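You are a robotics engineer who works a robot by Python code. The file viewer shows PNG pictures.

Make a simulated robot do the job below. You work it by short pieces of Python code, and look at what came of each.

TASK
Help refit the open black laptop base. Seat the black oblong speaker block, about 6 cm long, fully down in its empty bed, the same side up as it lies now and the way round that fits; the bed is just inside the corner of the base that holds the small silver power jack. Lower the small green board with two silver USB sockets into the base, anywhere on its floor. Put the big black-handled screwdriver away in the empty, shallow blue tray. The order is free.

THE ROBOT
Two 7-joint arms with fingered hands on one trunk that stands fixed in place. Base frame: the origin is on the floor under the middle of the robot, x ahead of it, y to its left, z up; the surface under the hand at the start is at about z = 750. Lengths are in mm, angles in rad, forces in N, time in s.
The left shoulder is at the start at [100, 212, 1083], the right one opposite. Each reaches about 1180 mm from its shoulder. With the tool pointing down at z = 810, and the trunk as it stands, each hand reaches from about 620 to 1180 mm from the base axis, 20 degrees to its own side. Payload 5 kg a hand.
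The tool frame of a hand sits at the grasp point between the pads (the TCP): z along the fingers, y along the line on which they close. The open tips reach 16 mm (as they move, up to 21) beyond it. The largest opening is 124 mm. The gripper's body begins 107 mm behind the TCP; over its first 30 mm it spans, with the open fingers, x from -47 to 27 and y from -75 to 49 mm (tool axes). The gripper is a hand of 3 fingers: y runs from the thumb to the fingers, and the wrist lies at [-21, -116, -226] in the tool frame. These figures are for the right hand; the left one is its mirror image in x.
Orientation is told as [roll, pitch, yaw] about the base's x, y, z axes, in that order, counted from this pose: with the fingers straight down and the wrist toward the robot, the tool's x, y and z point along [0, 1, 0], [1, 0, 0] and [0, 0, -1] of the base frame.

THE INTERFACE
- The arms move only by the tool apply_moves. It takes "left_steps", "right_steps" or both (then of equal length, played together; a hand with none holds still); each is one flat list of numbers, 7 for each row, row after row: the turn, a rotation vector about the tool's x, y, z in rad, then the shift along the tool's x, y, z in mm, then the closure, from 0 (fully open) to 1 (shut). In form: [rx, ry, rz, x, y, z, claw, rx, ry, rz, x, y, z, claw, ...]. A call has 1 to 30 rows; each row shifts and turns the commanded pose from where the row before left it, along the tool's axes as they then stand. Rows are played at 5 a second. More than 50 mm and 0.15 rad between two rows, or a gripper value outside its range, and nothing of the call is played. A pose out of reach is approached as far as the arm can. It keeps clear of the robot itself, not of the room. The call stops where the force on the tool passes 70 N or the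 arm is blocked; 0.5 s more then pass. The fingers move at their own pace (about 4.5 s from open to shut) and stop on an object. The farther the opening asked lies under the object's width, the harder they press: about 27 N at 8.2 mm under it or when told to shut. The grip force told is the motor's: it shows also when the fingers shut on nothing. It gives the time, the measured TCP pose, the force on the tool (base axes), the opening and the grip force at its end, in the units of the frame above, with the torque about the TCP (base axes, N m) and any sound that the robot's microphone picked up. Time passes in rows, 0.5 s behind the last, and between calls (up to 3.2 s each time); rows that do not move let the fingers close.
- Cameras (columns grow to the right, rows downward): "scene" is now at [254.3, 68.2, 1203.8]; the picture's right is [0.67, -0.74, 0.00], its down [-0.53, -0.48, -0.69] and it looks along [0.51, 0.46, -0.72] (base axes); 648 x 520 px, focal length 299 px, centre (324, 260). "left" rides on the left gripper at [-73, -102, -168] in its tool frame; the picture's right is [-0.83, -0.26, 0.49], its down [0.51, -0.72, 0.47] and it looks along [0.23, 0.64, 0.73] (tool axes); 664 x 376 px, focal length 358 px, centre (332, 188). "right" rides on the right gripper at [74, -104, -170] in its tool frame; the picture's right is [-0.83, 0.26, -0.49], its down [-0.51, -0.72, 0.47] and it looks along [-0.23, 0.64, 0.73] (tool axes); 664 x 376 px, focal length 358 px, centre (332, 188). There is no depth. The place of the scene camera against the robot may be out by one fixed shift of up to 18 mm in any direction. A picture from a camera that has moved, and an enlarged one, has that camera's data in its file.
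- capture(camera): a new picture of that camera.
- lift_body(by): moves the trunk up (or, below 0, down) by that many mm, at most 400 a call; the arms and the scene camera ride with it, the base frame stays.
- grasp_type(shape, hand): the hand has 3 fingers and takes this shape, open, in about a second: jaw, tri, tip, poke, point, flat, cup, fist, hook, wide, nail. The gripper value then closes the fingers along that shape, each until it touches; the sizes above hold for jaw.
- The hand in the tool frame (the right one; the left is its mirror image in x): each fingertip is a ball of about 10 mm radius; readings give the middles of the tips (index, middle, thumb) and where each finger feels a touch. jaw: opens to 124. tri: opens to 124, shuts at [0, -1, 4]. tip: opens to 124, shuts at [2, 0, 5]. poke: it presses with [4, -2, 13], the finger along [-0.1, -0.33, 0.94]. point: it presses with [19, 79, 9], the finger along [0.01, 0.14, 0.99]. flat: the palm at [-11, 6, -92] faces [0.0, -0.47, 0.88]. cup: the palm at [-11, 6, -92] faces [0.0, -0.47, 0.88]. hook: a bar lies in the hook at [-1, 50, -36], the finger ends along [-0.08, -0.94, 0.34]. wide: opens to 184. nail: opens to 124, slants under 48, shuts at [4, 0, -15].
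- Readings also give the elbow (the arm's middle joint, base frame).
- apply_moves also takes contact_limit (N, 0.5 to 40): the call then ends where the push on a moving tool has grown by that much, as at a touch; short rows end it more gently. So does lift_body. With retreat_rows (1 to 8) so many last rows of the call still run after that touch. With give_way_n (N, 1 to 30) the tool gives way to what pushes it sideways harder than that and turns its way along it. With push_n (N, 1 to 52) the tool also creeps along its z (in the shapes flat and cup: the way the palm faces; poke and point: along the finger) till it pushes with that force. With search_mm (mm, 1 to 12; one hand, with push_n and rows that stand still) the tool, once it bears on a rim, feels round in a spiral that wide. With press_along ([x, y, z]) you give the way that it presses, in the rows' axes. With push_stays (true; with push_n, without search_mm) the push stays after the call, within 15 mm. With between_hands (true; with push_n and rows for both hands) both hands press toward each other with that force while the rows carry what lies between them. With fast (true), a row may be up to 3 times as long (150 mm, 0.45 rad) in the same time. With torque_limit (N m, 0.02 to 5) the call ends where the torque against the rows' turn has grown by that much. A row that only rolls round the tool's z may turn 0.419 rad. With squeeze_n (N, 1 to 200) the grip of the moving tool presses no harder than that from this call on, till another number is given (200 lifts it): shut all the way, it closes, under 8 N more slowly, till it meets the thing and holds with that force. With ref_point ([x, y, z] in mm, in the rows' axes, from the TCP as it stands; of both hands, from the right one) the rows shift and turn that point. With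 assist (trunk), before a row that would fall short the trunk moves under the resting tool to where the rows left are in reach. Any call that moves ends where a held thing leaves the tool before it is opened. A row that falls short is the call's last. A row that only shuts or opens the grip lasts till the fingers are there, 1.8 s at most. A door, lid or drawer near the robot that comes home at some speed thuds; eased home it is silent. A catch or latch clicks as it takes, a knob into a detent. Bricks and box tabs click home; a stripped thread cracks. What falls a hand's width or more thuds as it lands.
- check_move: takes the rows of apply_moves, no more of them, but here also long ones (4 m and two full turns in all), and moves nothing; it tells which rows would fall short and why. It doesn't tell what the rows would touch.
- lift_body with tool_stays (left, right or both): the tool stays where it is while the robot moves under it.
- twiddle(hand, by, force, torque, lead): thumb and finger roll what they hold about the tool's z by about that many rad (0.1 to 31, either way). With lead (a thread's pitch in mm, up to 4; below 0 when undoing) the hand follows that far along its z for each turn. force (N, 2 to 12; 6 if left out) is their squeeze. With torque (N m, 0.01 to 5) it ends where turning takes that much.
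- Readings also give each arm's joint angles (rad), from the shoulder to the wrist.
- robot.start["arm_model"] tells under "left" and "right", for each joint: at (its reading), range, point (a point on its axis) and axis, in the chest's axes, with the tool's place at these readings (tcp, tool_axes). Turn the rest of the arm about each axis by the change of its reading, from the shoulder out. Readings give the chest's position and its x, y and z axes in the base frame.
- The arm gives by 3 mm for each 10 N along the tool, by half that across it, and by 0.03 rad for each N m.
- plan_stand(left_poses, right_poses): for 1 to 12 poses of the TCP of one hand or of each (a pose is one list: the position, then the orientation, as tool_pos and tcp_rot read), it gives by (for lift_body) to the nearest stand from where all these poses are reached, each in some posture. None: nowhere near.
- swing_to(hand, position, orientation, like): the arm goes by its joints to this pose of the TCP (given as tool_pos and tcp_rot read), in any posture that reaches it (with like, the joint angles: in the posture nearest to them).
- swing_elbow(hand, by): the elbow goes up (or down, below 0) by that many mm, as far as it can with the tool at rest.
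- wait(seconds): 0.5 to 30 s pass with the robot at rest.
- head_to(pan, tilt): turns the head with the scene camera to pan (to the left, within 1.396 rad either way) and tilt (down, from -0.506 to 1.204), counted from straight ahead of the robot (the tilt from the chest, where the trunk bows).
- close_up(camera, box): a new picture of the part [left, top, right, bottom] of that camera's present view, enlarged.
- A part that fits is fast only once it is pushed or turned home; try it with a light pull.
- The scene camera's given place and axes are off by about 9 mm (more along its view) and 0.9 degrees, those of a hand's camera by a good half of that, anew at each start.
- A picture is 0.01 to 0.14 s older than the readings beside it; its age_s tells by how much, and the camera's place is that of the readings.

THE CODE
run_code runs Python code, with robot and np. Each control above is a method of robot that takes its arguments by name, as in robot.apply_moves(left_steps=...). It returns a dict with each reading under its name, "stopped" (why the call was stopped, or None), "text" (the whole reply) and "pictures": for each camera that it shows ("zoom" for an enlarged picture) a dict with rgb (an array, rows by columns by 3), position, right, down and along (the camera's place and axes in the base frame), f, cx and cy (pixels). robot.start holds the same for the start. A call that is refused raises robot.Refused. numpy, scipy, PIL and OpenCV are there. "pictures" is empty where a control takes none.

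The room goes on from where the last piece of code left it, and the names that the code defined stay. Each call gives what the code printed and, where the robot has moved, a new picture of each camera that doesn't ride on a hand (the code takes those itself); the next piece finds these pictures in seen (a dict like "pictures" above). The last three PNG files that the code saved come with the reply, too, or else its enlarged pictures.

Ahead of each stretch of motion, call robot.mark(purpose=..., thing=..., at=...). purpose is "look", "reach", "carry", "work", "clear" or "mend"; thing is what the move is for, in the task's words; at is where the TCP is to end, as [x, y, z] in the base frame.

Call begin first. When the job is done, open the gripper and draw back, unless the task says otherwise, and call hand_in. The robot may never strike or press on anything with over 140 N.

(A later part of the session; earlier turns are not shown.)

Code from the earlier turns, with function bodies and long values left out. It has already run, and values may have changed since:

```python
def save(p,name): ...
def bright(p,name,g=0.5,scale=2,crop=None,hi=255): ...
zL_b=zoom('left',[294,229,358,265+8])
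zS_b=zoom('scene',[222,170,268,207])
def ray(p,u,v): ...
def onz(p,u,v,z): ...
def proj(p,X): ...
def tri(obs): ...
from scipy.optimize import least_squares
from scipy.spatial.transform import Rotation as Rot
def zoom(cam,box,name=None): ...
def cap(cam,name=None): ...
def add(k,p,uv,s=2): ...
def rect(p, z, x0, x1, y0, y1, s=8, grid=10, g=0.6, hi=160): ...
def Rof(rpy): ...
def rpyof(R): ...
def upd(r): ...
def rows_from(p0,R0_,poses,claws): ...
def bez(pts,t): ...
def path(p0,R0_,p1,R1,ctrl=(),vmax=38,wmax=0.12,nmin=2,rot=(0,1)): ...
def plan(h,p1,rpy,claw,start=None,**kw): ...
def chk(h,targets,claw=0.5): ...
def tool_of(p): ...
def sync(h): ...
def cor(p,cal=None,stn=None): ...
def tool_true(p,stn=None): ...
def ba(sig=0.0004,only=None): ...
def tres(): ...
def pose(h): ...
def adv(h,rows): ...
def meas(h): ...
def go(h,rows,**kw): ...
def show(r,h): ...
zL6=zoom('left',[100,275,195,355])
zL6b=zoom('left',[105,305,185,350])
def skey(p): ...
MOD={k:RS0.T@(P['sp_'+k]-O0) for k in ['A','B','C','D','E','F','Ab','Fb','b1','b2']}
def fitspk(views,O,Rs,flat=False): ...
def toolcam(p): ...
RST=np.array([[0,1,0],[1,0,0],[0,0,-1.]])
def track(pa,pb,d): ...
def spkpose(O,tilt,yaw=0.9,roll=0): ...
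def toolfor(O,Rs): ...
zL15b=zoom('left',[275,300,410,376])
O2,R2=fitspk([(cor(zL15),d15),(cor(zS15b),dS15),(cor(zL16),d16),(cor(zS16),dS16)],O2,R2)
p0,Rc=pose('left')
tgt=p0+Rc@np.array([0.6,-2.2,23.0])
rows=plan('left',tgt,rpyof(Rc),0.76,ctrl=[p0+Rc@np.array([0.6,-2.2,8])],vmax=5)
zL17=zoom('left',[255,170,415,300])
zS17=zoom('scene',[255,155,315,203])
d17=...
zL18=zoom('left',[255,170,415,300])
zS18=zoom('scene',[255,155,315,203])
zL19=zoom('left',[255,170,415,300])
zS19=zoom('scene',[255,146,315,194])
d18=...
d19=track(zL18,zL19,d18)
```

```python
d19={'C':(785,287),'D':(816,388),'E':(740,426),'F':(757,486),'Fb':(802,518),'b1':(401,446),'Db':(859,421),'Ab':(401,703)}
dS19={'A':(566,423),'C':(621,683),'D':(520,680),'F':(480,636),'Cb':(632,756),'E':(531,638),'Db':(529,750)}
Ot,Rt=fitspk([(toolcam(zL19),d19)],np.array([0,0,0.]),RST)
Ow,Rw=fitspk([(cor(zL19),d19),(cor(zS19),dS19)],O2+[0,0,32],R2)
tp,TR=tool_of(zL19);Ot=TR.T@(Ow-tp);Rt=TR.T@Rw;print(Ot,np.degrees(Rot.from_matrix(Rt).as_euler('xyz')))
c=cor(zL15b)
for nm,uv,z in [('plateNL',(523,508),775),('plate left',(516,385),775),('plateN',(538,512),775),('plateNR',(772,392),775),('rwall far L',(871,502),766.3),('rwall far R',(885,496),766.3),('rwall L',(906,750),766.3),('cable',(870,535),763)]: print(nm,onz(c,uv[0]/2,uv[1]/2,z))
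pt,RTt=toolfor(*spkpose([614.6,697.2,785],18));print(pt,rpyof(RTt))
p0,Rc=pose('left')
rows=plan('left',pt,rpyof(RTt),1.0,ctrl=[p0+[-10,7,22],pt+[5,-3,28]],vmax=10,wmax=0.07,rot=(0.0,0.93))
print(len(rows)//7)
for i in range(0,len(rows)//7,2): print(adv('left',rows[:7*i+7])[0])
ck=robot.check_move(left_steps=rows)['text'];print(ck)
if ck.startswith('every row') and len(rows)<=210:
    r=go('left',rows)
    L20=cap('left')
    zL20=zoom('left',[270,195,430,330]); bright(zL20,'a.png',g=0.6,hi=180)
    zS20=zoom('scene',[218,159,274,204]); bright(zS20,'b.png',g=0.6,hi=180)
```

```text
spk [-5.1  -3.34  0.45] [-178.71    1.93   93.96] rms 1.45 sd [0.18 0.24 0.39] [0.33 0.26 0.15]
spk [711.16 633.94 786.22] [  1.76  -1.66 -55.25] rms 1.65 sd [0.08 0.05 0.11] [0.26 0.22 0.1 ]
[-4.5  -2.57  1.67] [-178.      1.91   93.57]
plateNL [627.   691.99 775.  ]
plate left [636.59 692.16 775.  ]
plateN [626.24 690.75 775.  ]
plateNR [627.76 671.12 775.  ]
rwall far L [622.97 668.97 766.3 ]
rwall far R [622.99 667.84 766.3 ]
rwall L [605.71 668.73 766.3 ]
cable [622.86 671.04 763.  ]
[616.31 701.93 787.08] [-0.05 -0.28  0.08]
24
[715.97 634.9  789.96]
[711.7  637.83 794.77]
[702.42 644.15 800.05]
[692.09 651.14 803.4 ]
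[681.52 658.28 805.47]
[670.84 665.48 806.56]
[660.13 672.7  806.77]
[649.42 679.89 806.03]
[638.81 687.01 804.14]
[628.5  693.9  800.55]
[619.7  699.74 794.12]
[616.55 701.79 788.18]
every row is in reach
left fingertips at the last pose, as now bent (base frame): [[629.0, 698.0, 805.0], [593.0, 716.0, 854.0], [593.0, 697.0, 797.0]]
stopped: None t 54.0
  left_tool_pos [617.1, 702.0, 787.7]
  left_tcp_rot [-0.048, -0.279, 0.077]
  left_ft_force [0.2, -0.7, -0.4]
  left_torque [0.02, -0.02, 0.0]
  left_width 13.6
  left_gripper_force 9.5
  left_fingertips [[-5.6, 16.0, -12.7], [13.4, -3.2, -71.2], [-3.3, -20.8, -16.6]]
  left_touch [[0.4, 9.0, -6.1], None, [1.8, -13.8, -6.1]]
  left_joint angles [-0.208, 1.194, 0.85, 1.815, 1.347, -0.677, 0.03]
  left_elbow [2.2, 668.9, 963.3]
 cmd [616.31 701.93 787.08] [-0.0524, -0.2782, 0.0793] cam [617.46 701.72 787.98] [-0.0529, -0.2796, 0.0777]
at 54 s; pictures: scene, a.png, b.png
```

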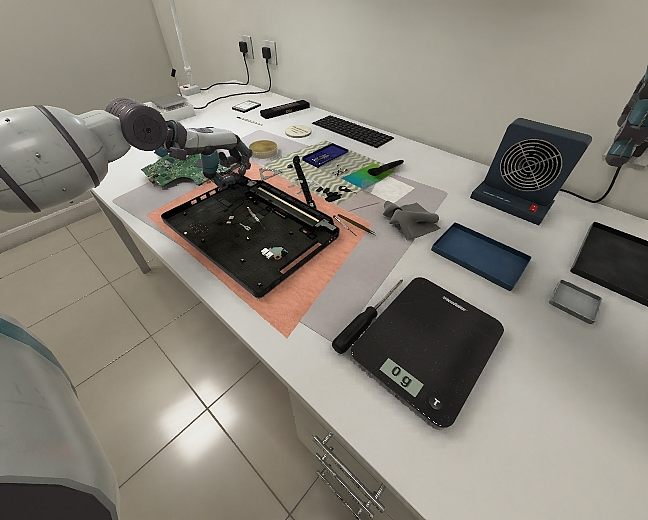

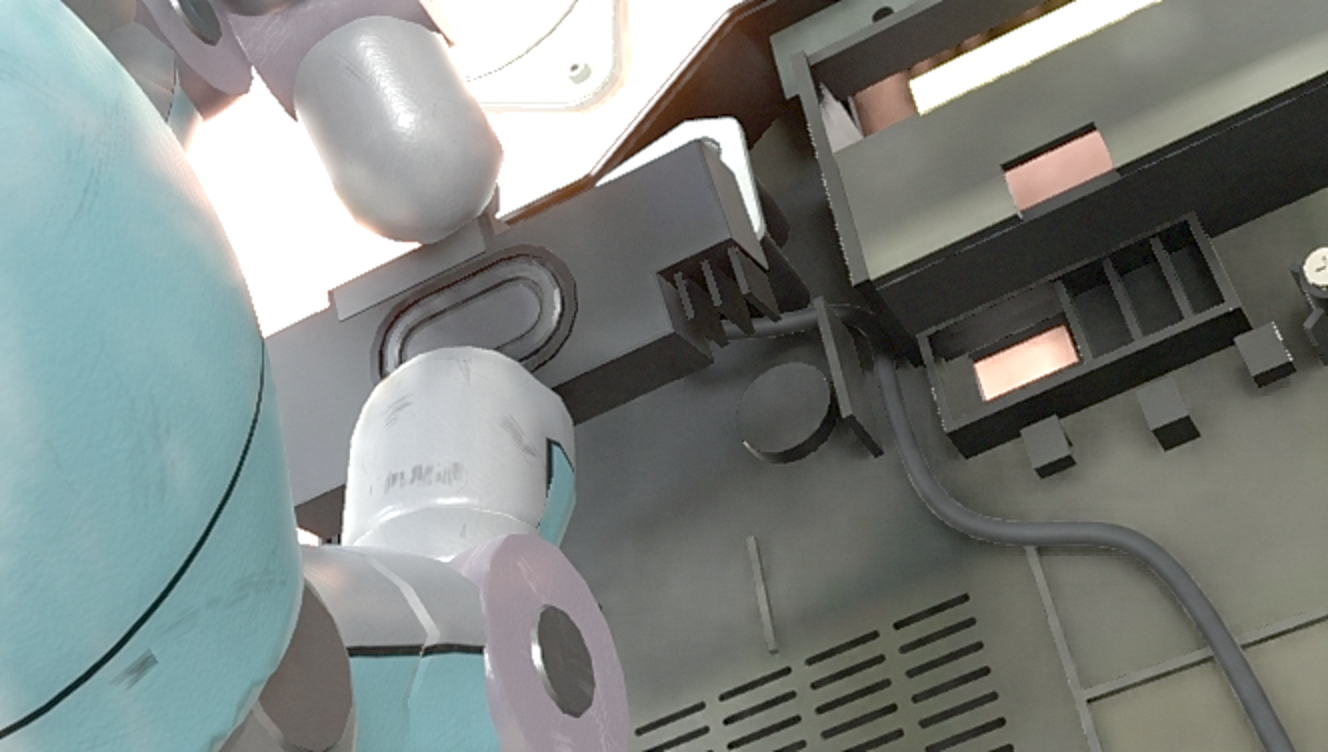

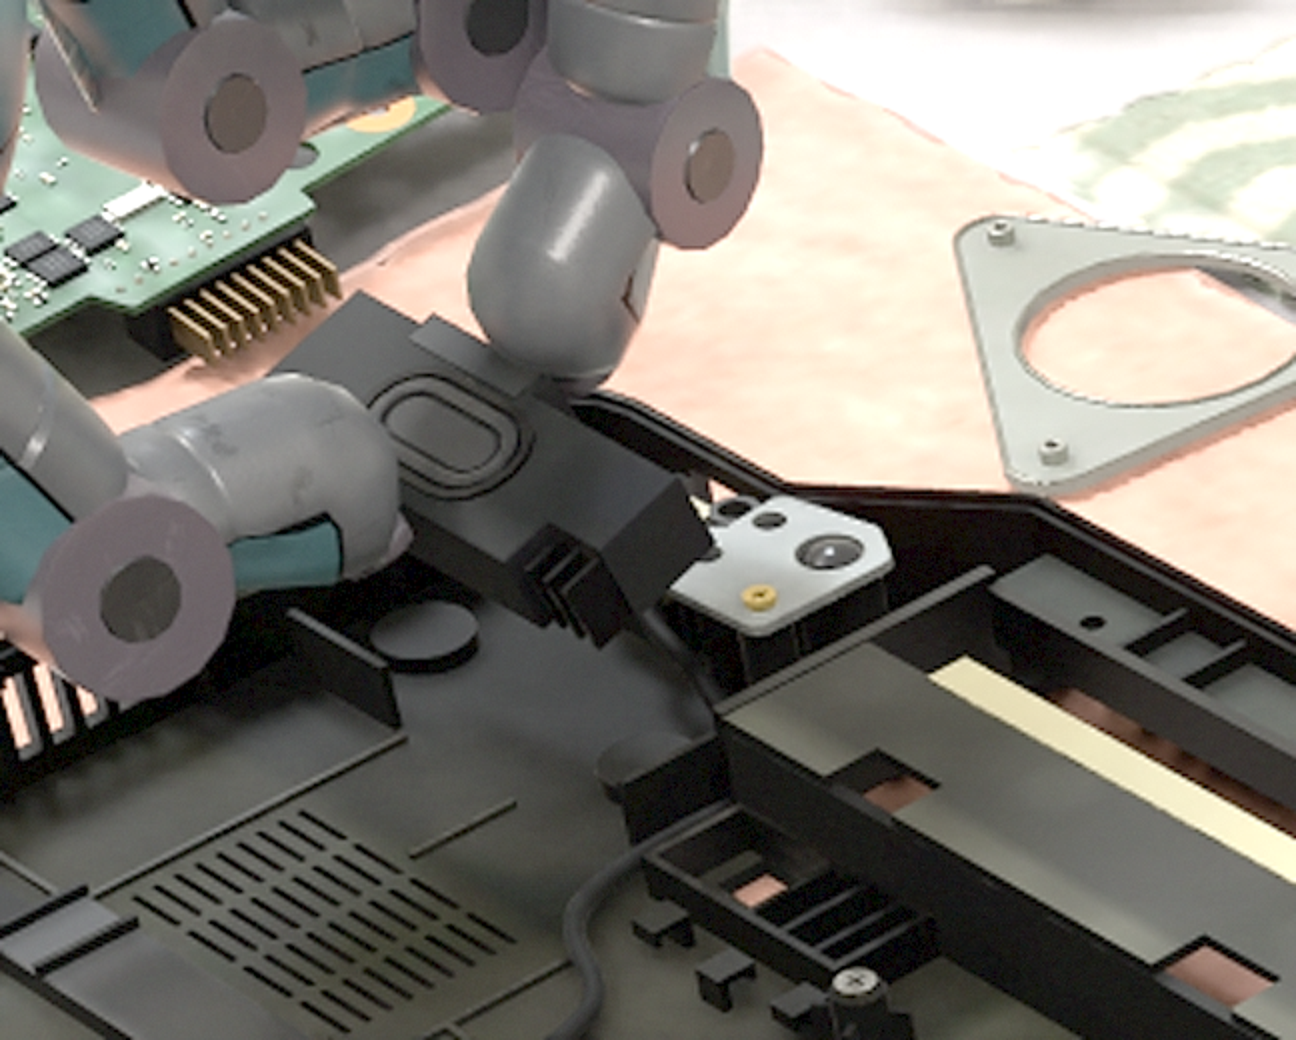

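```python
zL20b=zoom('left',[335,212,440,318]); bright(zL20b,'a.png',g=0.7,hi=120)
zS20b=zoom('scene',[227,170,265,200]); bright(zS20b,'b.png',g=0.6,hi=90)
zL20c=zoom('left',[345,215,405,282]); bright(zL20c,'c.png',g=0.7,hi=100)
```

```text
at 54 s; pictures: a.png, b.png, c.png
```

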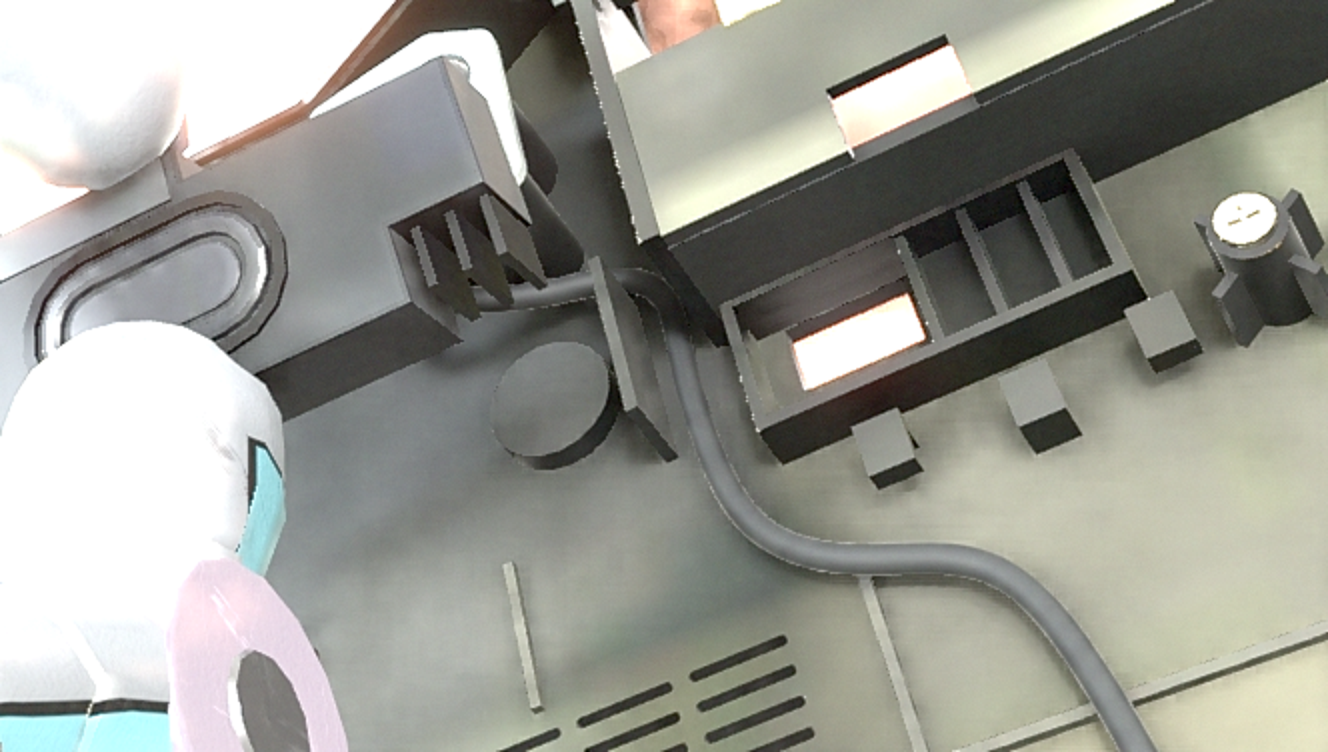

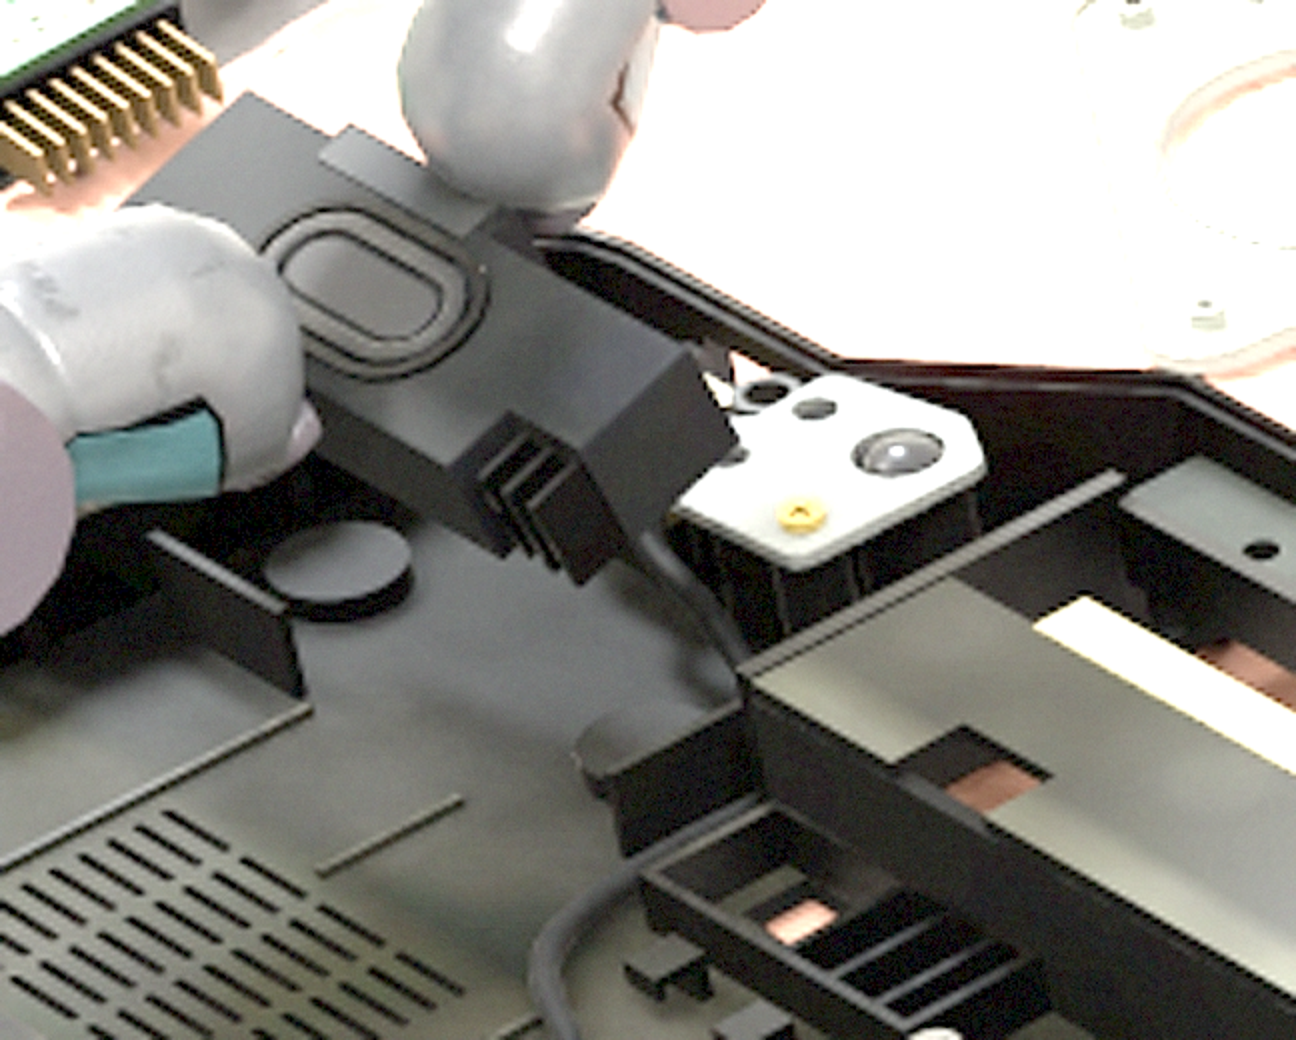

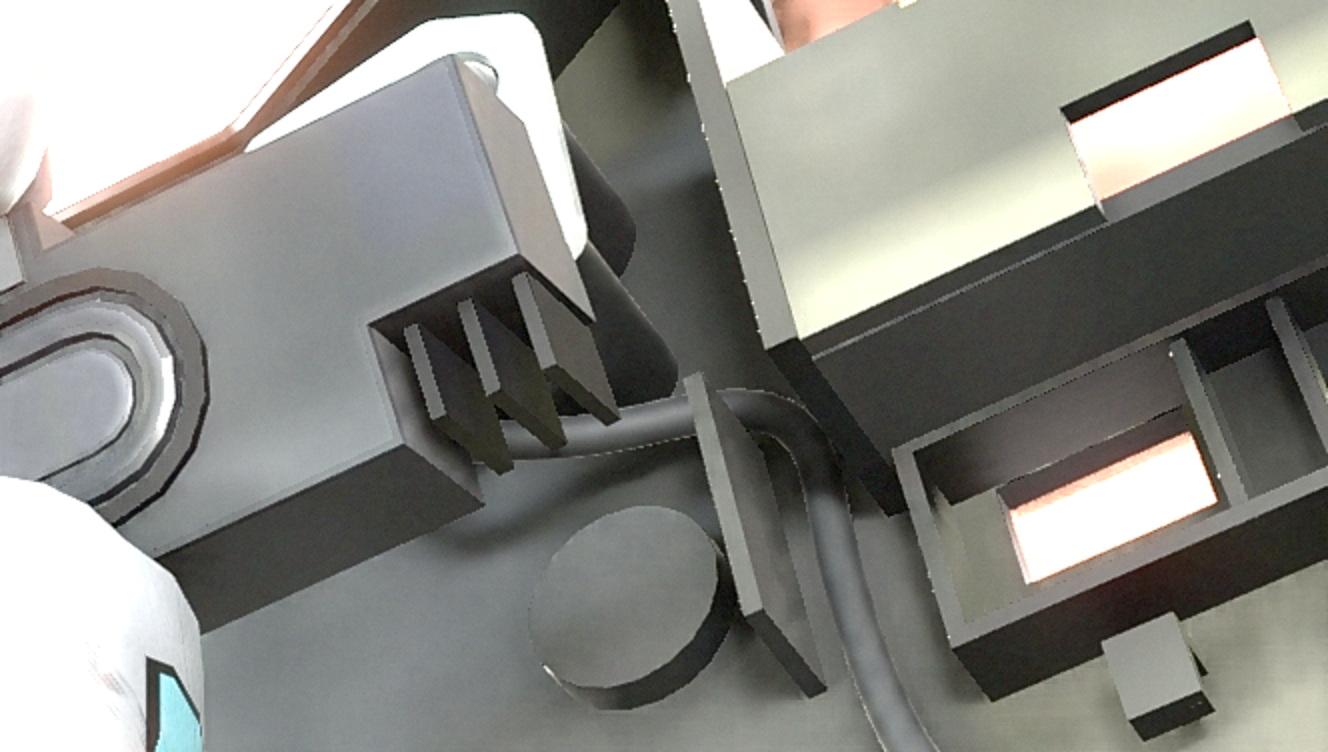

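```python
add('bed_line',zL20b,(508,564));add('bed_line2',zL20b,(536,709));add('bed_line',zS20b,(461,800));add('bed_line2',zS20b,(319,872));add('bed_screw',zS20b,(801,511));add('rhole',zS20b,(1261,549));add('rhole',zL20,(883,14))
# right wall
add('bed_rwNI',zL20c,(743,615));add('bed_rwNO',zL20c,(763,607));add('bed_rwFI',zL20c,(683,379));add('bed_rwFO',zL20c,(700,371));add('bed_rwNOb',zL20c,(828,689));add('bed_rwNIb',zL20c,(809,698))
add('bed_rwFI',zL15b,(871,502));add('bed_rwFO',zL15b,(885,496))
add('bed_rwNI',zL6b,(828,226));add('bed_rwNO',zL6b,(843,217));add('bed_rwNOb',zL6b,(950,240))
add('bed_rwNI',zL_b,(841,310));add('bed_rwNO',zL_b,(853,304));add('bed_rwFI',zL_b,(786,151));add('bed_rwFO',zL_b,(797,146));add('bed_rwNOb',zL_b,(895,333))
# battery bay corner, window, frame
add('bed_bc',zL20c,(800,338));add('bed_bc',zL15b,(945,514));add('bed_bc',zS20b,(750,680));add('bed_bc',zL6,(735,281))
add('bed_w1',zL20c,(1060,108));add('bed_w1',zL15b,(1158,311));add('bed_w1',zS20b,(967,724))
add('bed_w2',zL20c,(1249,20));add('bed_w2',zL15b,(1308,245));add('bed_w2',zS20b,(1056,777))
add('bed_fr',zL20c,(951,649));add('bed_fr',zS20b,(638,873));add('bed_fr',zL6b,(979,242));add('bed_fr',zL_b,(967,314))
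add('bed_fr2',zL20c,(890,451));add('bed_fr2',zL15b,(1035,586));add('bed_fr2',zL_b,(917,188))
P=ba(only=['bed'])
d20={'C':(452,53),'D':(519,253),'E':(367,324),'F':(403,443),'Fb':(485,505),'Db':(596,319),'Cb':(525,123)}
d20b={'b1':(327,292),'Ab':(325,541)}
dS20={'B':(248,91),'C':(685,344),'D':(579,451),'E':(511,410),'F':(447,468),'Cb':(739,440),'Fb':(501,559),'b1':(350,124)}
Ow,Rw=fitspk([(cor(zL20c),d20),(cor(zL20),d20b),(cor(zS20b),dS20)],*spkpose([614.6,697.2,785],18))
fitspk([(cor(zL20c),d20),(cor(zL20),d20b)],Ow,Rw)
fitspk([(toolcam(zL20c),d20),(toolcam(zL20),d20b)],Ot,Rt)
for k in ['C','D','E','F','Fb','Cb']: print(k,tri([(cor(zL20c),d20[k][0]/2,d20[k][1]/2),(cor(zS20b),dS20[k][0]/2,dS20[k][1]/2)]),Ow+Rw@MOD[k])
print('pad2',onz(cor(zL20c),624/2,597/2,760.8),onz(cor(zL_b),766/2,287/2,760.8))
```

```text
cost 197.58438270691238 402 max 3.309380886391356
scene [-4.6   0.47  3.81] [ 0.17  0.09 -0.3 ] sd [1.03 0.92 0.94] [0.07 0.08 0.07]
left [  2.15  -3.31 -16.55] [-0.77  0.54  0.07] sd [0.42 0.45 0.65] [0.08 0.08 0.08]
right [ 0.4   4.41 -0.73] [-0.19  0.   -0.15] sd [1.18 1.37 1.17] [0.14 0.14 0.12]
left [ 338.4  508.9 1204.7] [-0.62  0.15 -0.6 ] [-0.   -0.   -0.03]
left [411.6 375.4 923.2] [-1.29 -0.45 -0.19] [ 0.01 -0.03 -0.01]
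left [ 432.8  369.6 1002. ] [0.71 2.12 0.45] [-0.04  0.01  0.04]
left [477.4 626.4 922.9] [ 0.54 -0.25  0.01] [0.02 0.01 0.  ]
left [497.7 573.3 964.5] [ 0.62 -0.18  0.55] [0.   0.03 0.01]
left [529.4 188.9 922.9] [ 0.25 -0.25  0.03] [ 0.01  0.   -0.  ]
left [535.4 189.2 971.8] [ 0.24 -0.16  0.6 ] [-0.02 -0.    0.02]
left [597.9 666.2 944. ] [-0.18 -0.46 -0.38] [ 0.01 -0.02 -0.  ]
left [786.6 276.1 967.3] [ 0.67 -0.25 -0.11] [ 0.02  0.06 -0.02]
left [790.3 275.4 937.7] [-1.25  0.6  -0.28] [-0.02 -0.04 -0.01]
right [ 695.8  113.3 1207.4] [ 0.09 -0.1  -0.34] [-0.02  0.   -0.02]
right [ 695.8  113.6 1207.4] [-0.06  0.36  0.32] [ 0.01 -0.    0.02]
scene [ 254.    68.5 1204.3] [-0.02 -0.02 -0.01] [ 0. -0. -0.]
scene [ 254.1   68.2 1204.1] [0.04 0.04 0.01] [-0.01  0.01 -0.  ]
scene [ 254.1   68.3 1204.5] [-0.05  0.   -0.  ] [ 0.   -0.01  0.  ]
scene [ 254.2   68.2 1204.1] [ 0.03 -0.02 -0.02] [0. 0. 0.]
scene [ 254.2   68.2 1204.2] [-0.01 -0.02 -0.01] [ 0. -0.  0.]
scene [ 254.2   68.6 1204.6] [ 0.02  0.02 -0.02] [-0.01  0.    0.  ]
scene [ 254.3   68.2 1203.8] [-0.04  0.04  0.05] [-0. -0.  0.]
scene [ 254.5   68.3 1204. ] [ 0.01 -0.05 -0.  ] [ 0.01  0.   -0.  ]
bed_pad1 [614.31 718.41 760.62] [0.0, 0.0] [0.76 0.73 0.86]
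bed_boss [637.31 718.08 771.19] [0.02, 0.02, 0.05, 0.04] [0.73 0.68 0.76]
bed_ribtopR [602.14 707.07 766.47] [0.21, 0.17, 0.08] [0.67 0.68 0.7 ]
bed_ribtopL [601.45 724.09 766.85] [0.09, 0.06, 0.14] [0.68 0.7  0.71]
bed_ribbotR [601.46 706.87 758.6 ] [0.04, 0.08, 0.18, 0.08] [0.67 0.68 0.7 ]
bed_screw [631.95 674.64 775.89] [0.07, 0.11, 0.04, 0.1, 0.02] [0.64 0.57 0.67]
bed_hole [634.26 687.5  774.7 ] [0.2, 0.1, 0.12, 0.13, 0.1] [0.64 0.58 0.65]
bed_line [601.36 684.32 758.99] [0.08, 0.02, 0.23, 0.2, 0.1, 0.25] [0.62 0.57 0.63]
bed_line2 [587.   684.12 759.01] [0.04, 0.1, 0.12, 0.05, 0.05, 0.11] [0.62 0.57 0.64]
t_fl [862.95 213.59 763.6 ] [0.37, 0.72, 0.6] [0.92 0.52 0.88]
bed_jackNL [632.64 709.92 772.55] [0.07, 0.03, 0.07] [0.75 0.7  0.83]
bed_jackNR [632.44 696.11 773.23] [0.29, 0.05, 0.27] [0.74 0.67 0.82]
bed_rwNI [605.31 668.56 766.8 ] [0.06, 0.06, 0.04] [0.61 0.54 0.63]
bed_rwNO [605.39 667.4  766.67] [0.06, 0.03, 0.03] [0.61 0.54 0.63]
bed_rwFI [622.6  668.86 766.86] [0.04, 0.09, 0.11] [0.68 0.55 0.72]
bed_rwFO [622.63 667.76 766.84] [0.04, 0.05, 0.09] [0.68 0.54 0.72]
bed_rwNOb [605.21 667.27 758.76] [0.13, 0.06, 0.07] [0.61 0.54 0.64]
bed_bc [614.65 659.67 774.51] [0.07, 0.12, 0.18, 0.31] [0.6  0.52 0.61]
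bed_w1 [622.73 642.43 774.1 ] [0.02, 0.11, 0.13] [0.61 0.5  0.64]
bed_w2 [622.99 631.31 774.06] [0.04, 0.06, 0.02] [0.6  0.49 0.63]
bed_fr [600.52 658.83 763.73] [0.14, 0.05, 0.08, 0.17] [0.6  0.53 0.62]
bed_fr2 [614.54 659.16 763.61] [0.02, 0.02, 0.01] [0.66 0.53 0.72]
spk [614.35 695.76 787.  ] [  0.32 -18.3    0.8 ] rms 0.87 sd [0.12 0.07 0.11] [0.13 0.26 0.12]
spk [614.48 695.82 786.84] [  0.34 -18.26   0.82] rms 0.95 sd [0.27 0.14 0.26] [0.18 0.27 0.18]
spk [-5.01 -3.7   0.3 ] [-177.63    2.07   93.55] rms 0.95 sd [0.14 0.2  0.32] [0.27 0.22 0.13]
C (array([619.66, 667.27, 799.31]), [0.3, 0.3]) [619.68 667.15 799.  ]
D (array([608.32, 667.14, 795.08]), [0.09, 0.09]) [608.1  667.15 795.17]
E (array([608.3 , 675.89, 795.08]), [0.16, 0.16]) [607.92 675.74 795.2 ]
F (array([601.52, 675.69, 793.11]), [0.06, 0.06]) [601.46 675.68 793.06]
Fb (array([604.42, 675.62, 783.59]), [0.06, 0.06]) [604.44 675.57 783.51]
Cb (array([622.99, 667.41, 789.41]), [0.07, 0.07]) [622.82 667.25 789.5 ]
pad2 [614.88 676.98 760.8 ] [614.99 677.06 760.8 ]
at 54 s; pictures: none, as the robot has not moved
```

```python
p0,Rc=pose('left')
d=np.array([1.1,2.05,-11.0])
rows=plan('left',p0+d,rpyof(Rc),1.0,ctrl=[p0+d*[1,1,0.3]],vmax=3)
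r=go('left',rows,contact_limit=2.5)
def look(tag):
    a=zoom('left',[345,215,405,282]); bright(a,'a.png',g=0.7,hi=100)
    b=zoom('scene',[225,172,263,202]); bright(b,'b.png',g=0.6,hi=90)
    c=zoom('left',[270,195,430,330]); bright(c,'c.png',g=0.6,hi=180)
    print({k:proj(cor(a),P['bed_'+k])*2 for k in ['rwNI','rwNO','rwFI','rwFO','rwNOb','bc','w1','w2','fr','fr2']})
    return a,b,c
V21=look(21)
```

```text
stopped: None t 55.4
  left_tool_pos [617.1, 702.5, 775.7]
  left_tcp_rot [-0.048, -0.279, 0.077]
  left_ft_force [-0.2, -0.5, -0.2]
  left_torque [-0.03, -0.02, -0.05]
  left_width 13.6
  left_gripper_force 9.6
  left_fingertips [[-5.6, 16.0, -12.7], [13.4, -3.2, -71.2], [-3.3, -20.8, -16.6]]
  left_touch [[-0.5, 8.6, -6.8], None, [1.3, -14.7, -5.8]]
  left_joint angles [-0.204, 1.196, 0.826, 1.801, 1.349, -0.654, 0.021]
  left_elbow [2.9, 668.2, 965.4]
 cmd [617.41 703.98 776.08] [-0.0524, -0.2782, 0.0793] cam [618.99 703.71 776.43] [-0.0545, -0.2779, 0.0776]
{'rwNI': array([699.31, 496.68]), 'rwNO': array([720.22, 488.28]), 'rwFI': array([639.15, 258.54]), 'rwFO': array([657.18, 250.28]), 'rwNOb': array([787.32, 574.2 ]), 'bc': array([758.08, 209.63]), 'w1': array([1029.49,  -27.78]), 'w2': array([1226.02, -120.72]), 'fr': array([915.06, 528.67]), 'fr2': array([853.25, 329.86])}
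at 55 s; pictures: scene, a.png, b.png, c.png
```

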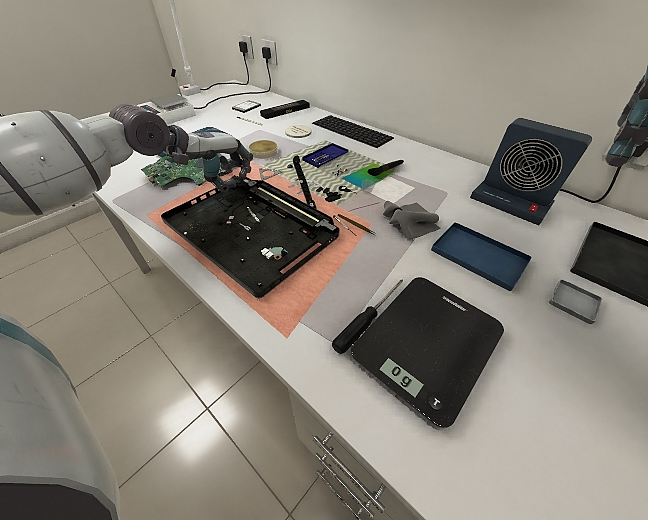

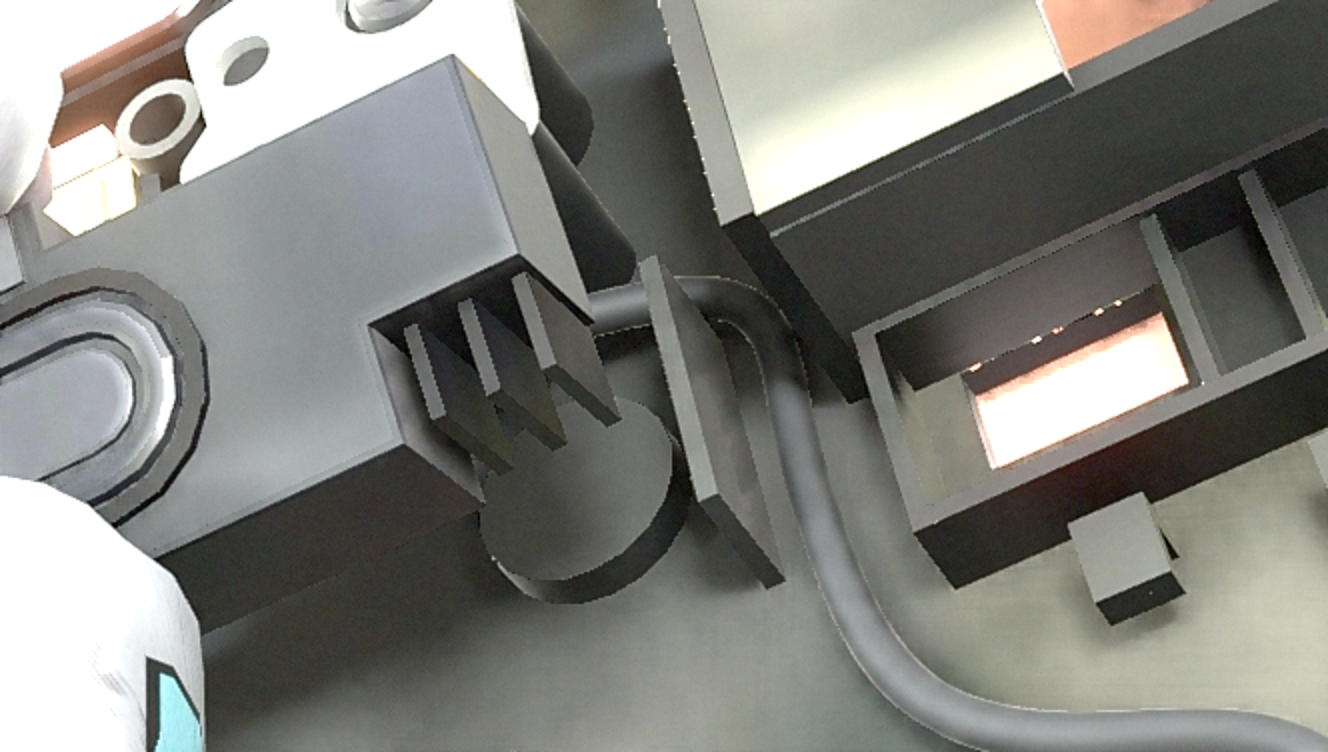

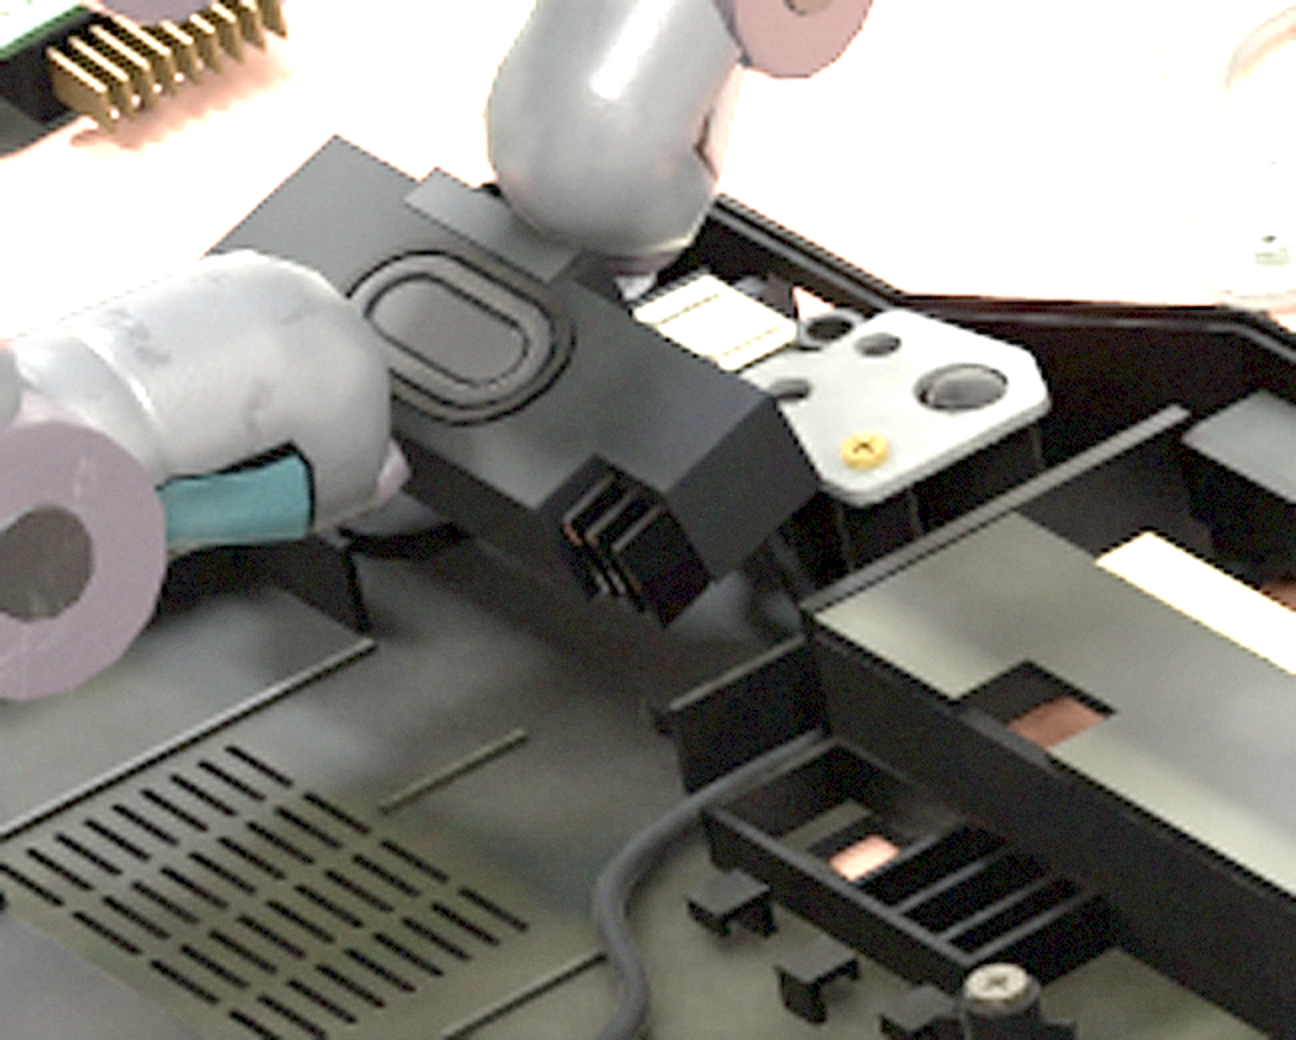

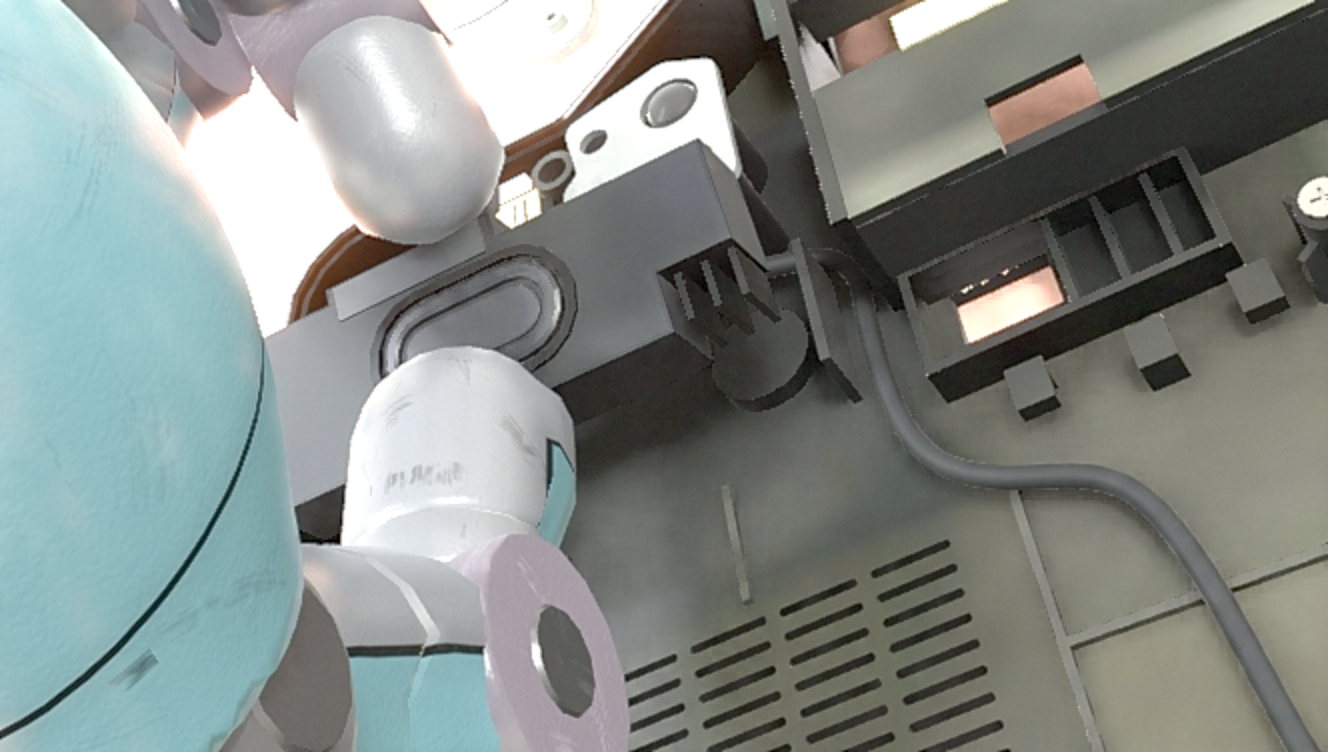

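```python
def station(views):
    key=skey(views[0][0]); sc=views[0][0]['cam']=='scene'
    def res(x):
        r=list(x/(np.array([.3,.3,.3,.0006,.0006,.0006]) if sc else np.array([.9,.9,.9,.001,.001,.001])))
        for p,d in views:
            c=cor(p,None,{skey(p):x})
            for k,uv in d.items(): r+=list((proj(c,P['bed_'+k])-np.array(uv)/2)/p['f']/0.0003)
        return np.array(r)
    s=least_squares(res,np.zeros(6),x_scale=[1,1,1,.002,.002,.002]);print('stn',s.x[:3],'rms',np.sqrt(np.mean(s.fun**2)).round(2))
    return [cor(p,None,{skey(p):s.x}) for p,d in views]
a,b,c=V21
ca,cc=station([(a,{'rwNI':(698,502),'rwNO':(719,494),'rwFI':(637,263),'rwFO':(656,254),'rwNOb':(786,580),'bc':(756,213),'fr':(913,534),'fr2':(851,335)}),(c,{'w1':(985,99),'w2':(1083,56),'line':(726,486),'line2':(746,600)})])
cb,=station([(b,{'screw':(863,446),'bc':(813,616),'w1':(1030,659),'w2':(1119,712),'fr':(701,808),'line':(524,735),'line2':(381,807)})])
dS21={'B':(335,134),'C':(770,392),'D':(664,497),'E':(597,455),'F':(534,513),'Cb':(823,485),'b1':(437,168)}
Ow,Rw=fitspk([(ca,d20),(cc,d20b),(cb,dS21)],Ow-[0,0,11],Rw)
fitspk([(ca,d20),(cc,d20b)],Ow,Rw)
for k in ['Ab','Bb','Cb','Db','Fb']: print(k,Ow+Rw@MOD[k])
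print('clip',tri([(cor(zL_b),238/2,501/2),(cor(zS_b),313/2,291/2),(cor(zL6b),84/2,457/2)]),'wribtop',tri([(cor(zL_b),248/2,478/2),(cor(zS_b),346/2,300/2),(cor(zL6b),140/2,408/2)]),onz(cor(zL_b),324/2,523/2,758.65))
```

```text
stn [-0.01 -0.31 -0.24] rms 1.07
stn [-0.07 -0.    0.01] rms 0.44
spk [615.89 698.31 775.58] [  0.32 -18.25   0.98] rms 0.81 sd [0.13 0.07 0.12] [0.13 0.26 0.13]
spk [615.77 698.24 775.67] [  0.18 -18.17   0.92] rms 0.95 sd [0.27 0.14 0.26] [0.18 0.27 0.18]
Ab [604.6  726.63 772.18]
Bb [623.99 727.02 778.58]
Cb [624.45 669.83 778.07]
Db [612.86 669.79 774.25]
Fb [606.04 678.09 772.1 ]
clip (array([614.63, 727.78, 773.89]), [0.05, 0.18, 0.14]) wribtop (array([618.04, 727.61, 771.12]), [0.04, 0.47, 0.46]) [617.56 727.39 758.65]
at 55 s; pictures: none, as the robot has not moved
```

```python
p0,Rc=pose('left')
d=np.array([-0.4,-0.25,-8.0])
rows=plan('left',p0+d,rpyof(Rc),1.0,ctrl=[p0+d*[1,1,0.3]],vmax=2)
r=go('left',rows,contact_limit=2.5)
V22=look(22)
```

```text
stopped: None t 56.9
  left_tool_pos [617.9, 704.0, 768.4]
  left_tcp_rot [-0.048, -0.279, 0.077]
  left_ft_force [-0.2, -0.5, 0.7]
  left_torque [0.0, -0.01, 0.0]
  left_width 13.5
  left_gripper_force 9.9
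  left_fingertips [[-5.6, 16.0, -12.7], [13.4, -3.2, -71.2], [-1.3, -20.7, -16.3]]
  left_touch [[0.7, 9.2, -5.7], None, [3.3, -14.2, -6.0]]
  left_joint angles [-0.204, 1.194, 0.808, 1.798, 1.346, -0.641, 0.019]
  left_elbow [0.1, 666.1, 960.5]
 cmd [617.01 703.73 768.08] [-0.0524, -0.2782, 0.0793] cam [617.14 703.35 768.22] [-0.0527, -0.2784, 0.0771]
{'rwNI': array([616.75, 380.52]), 'rwNO': array([637.89, 371.88]), 'rwFI': array([561.02, 146.52]), 'rwFO': array([579.2, 138. ]), 'rwNOb': array([707.88, 461.32]), 'bc': array([676.37,  89.69]), 'w1': array([ 952.41, -150.22]), 'w2': array([1150.73, -246.36]), 'fr': array([833.81, 410.07]), 'fr2': array([775.5 , 214.83])}
at 57 s; pictures: scene, a.png, b.png, c.png
```

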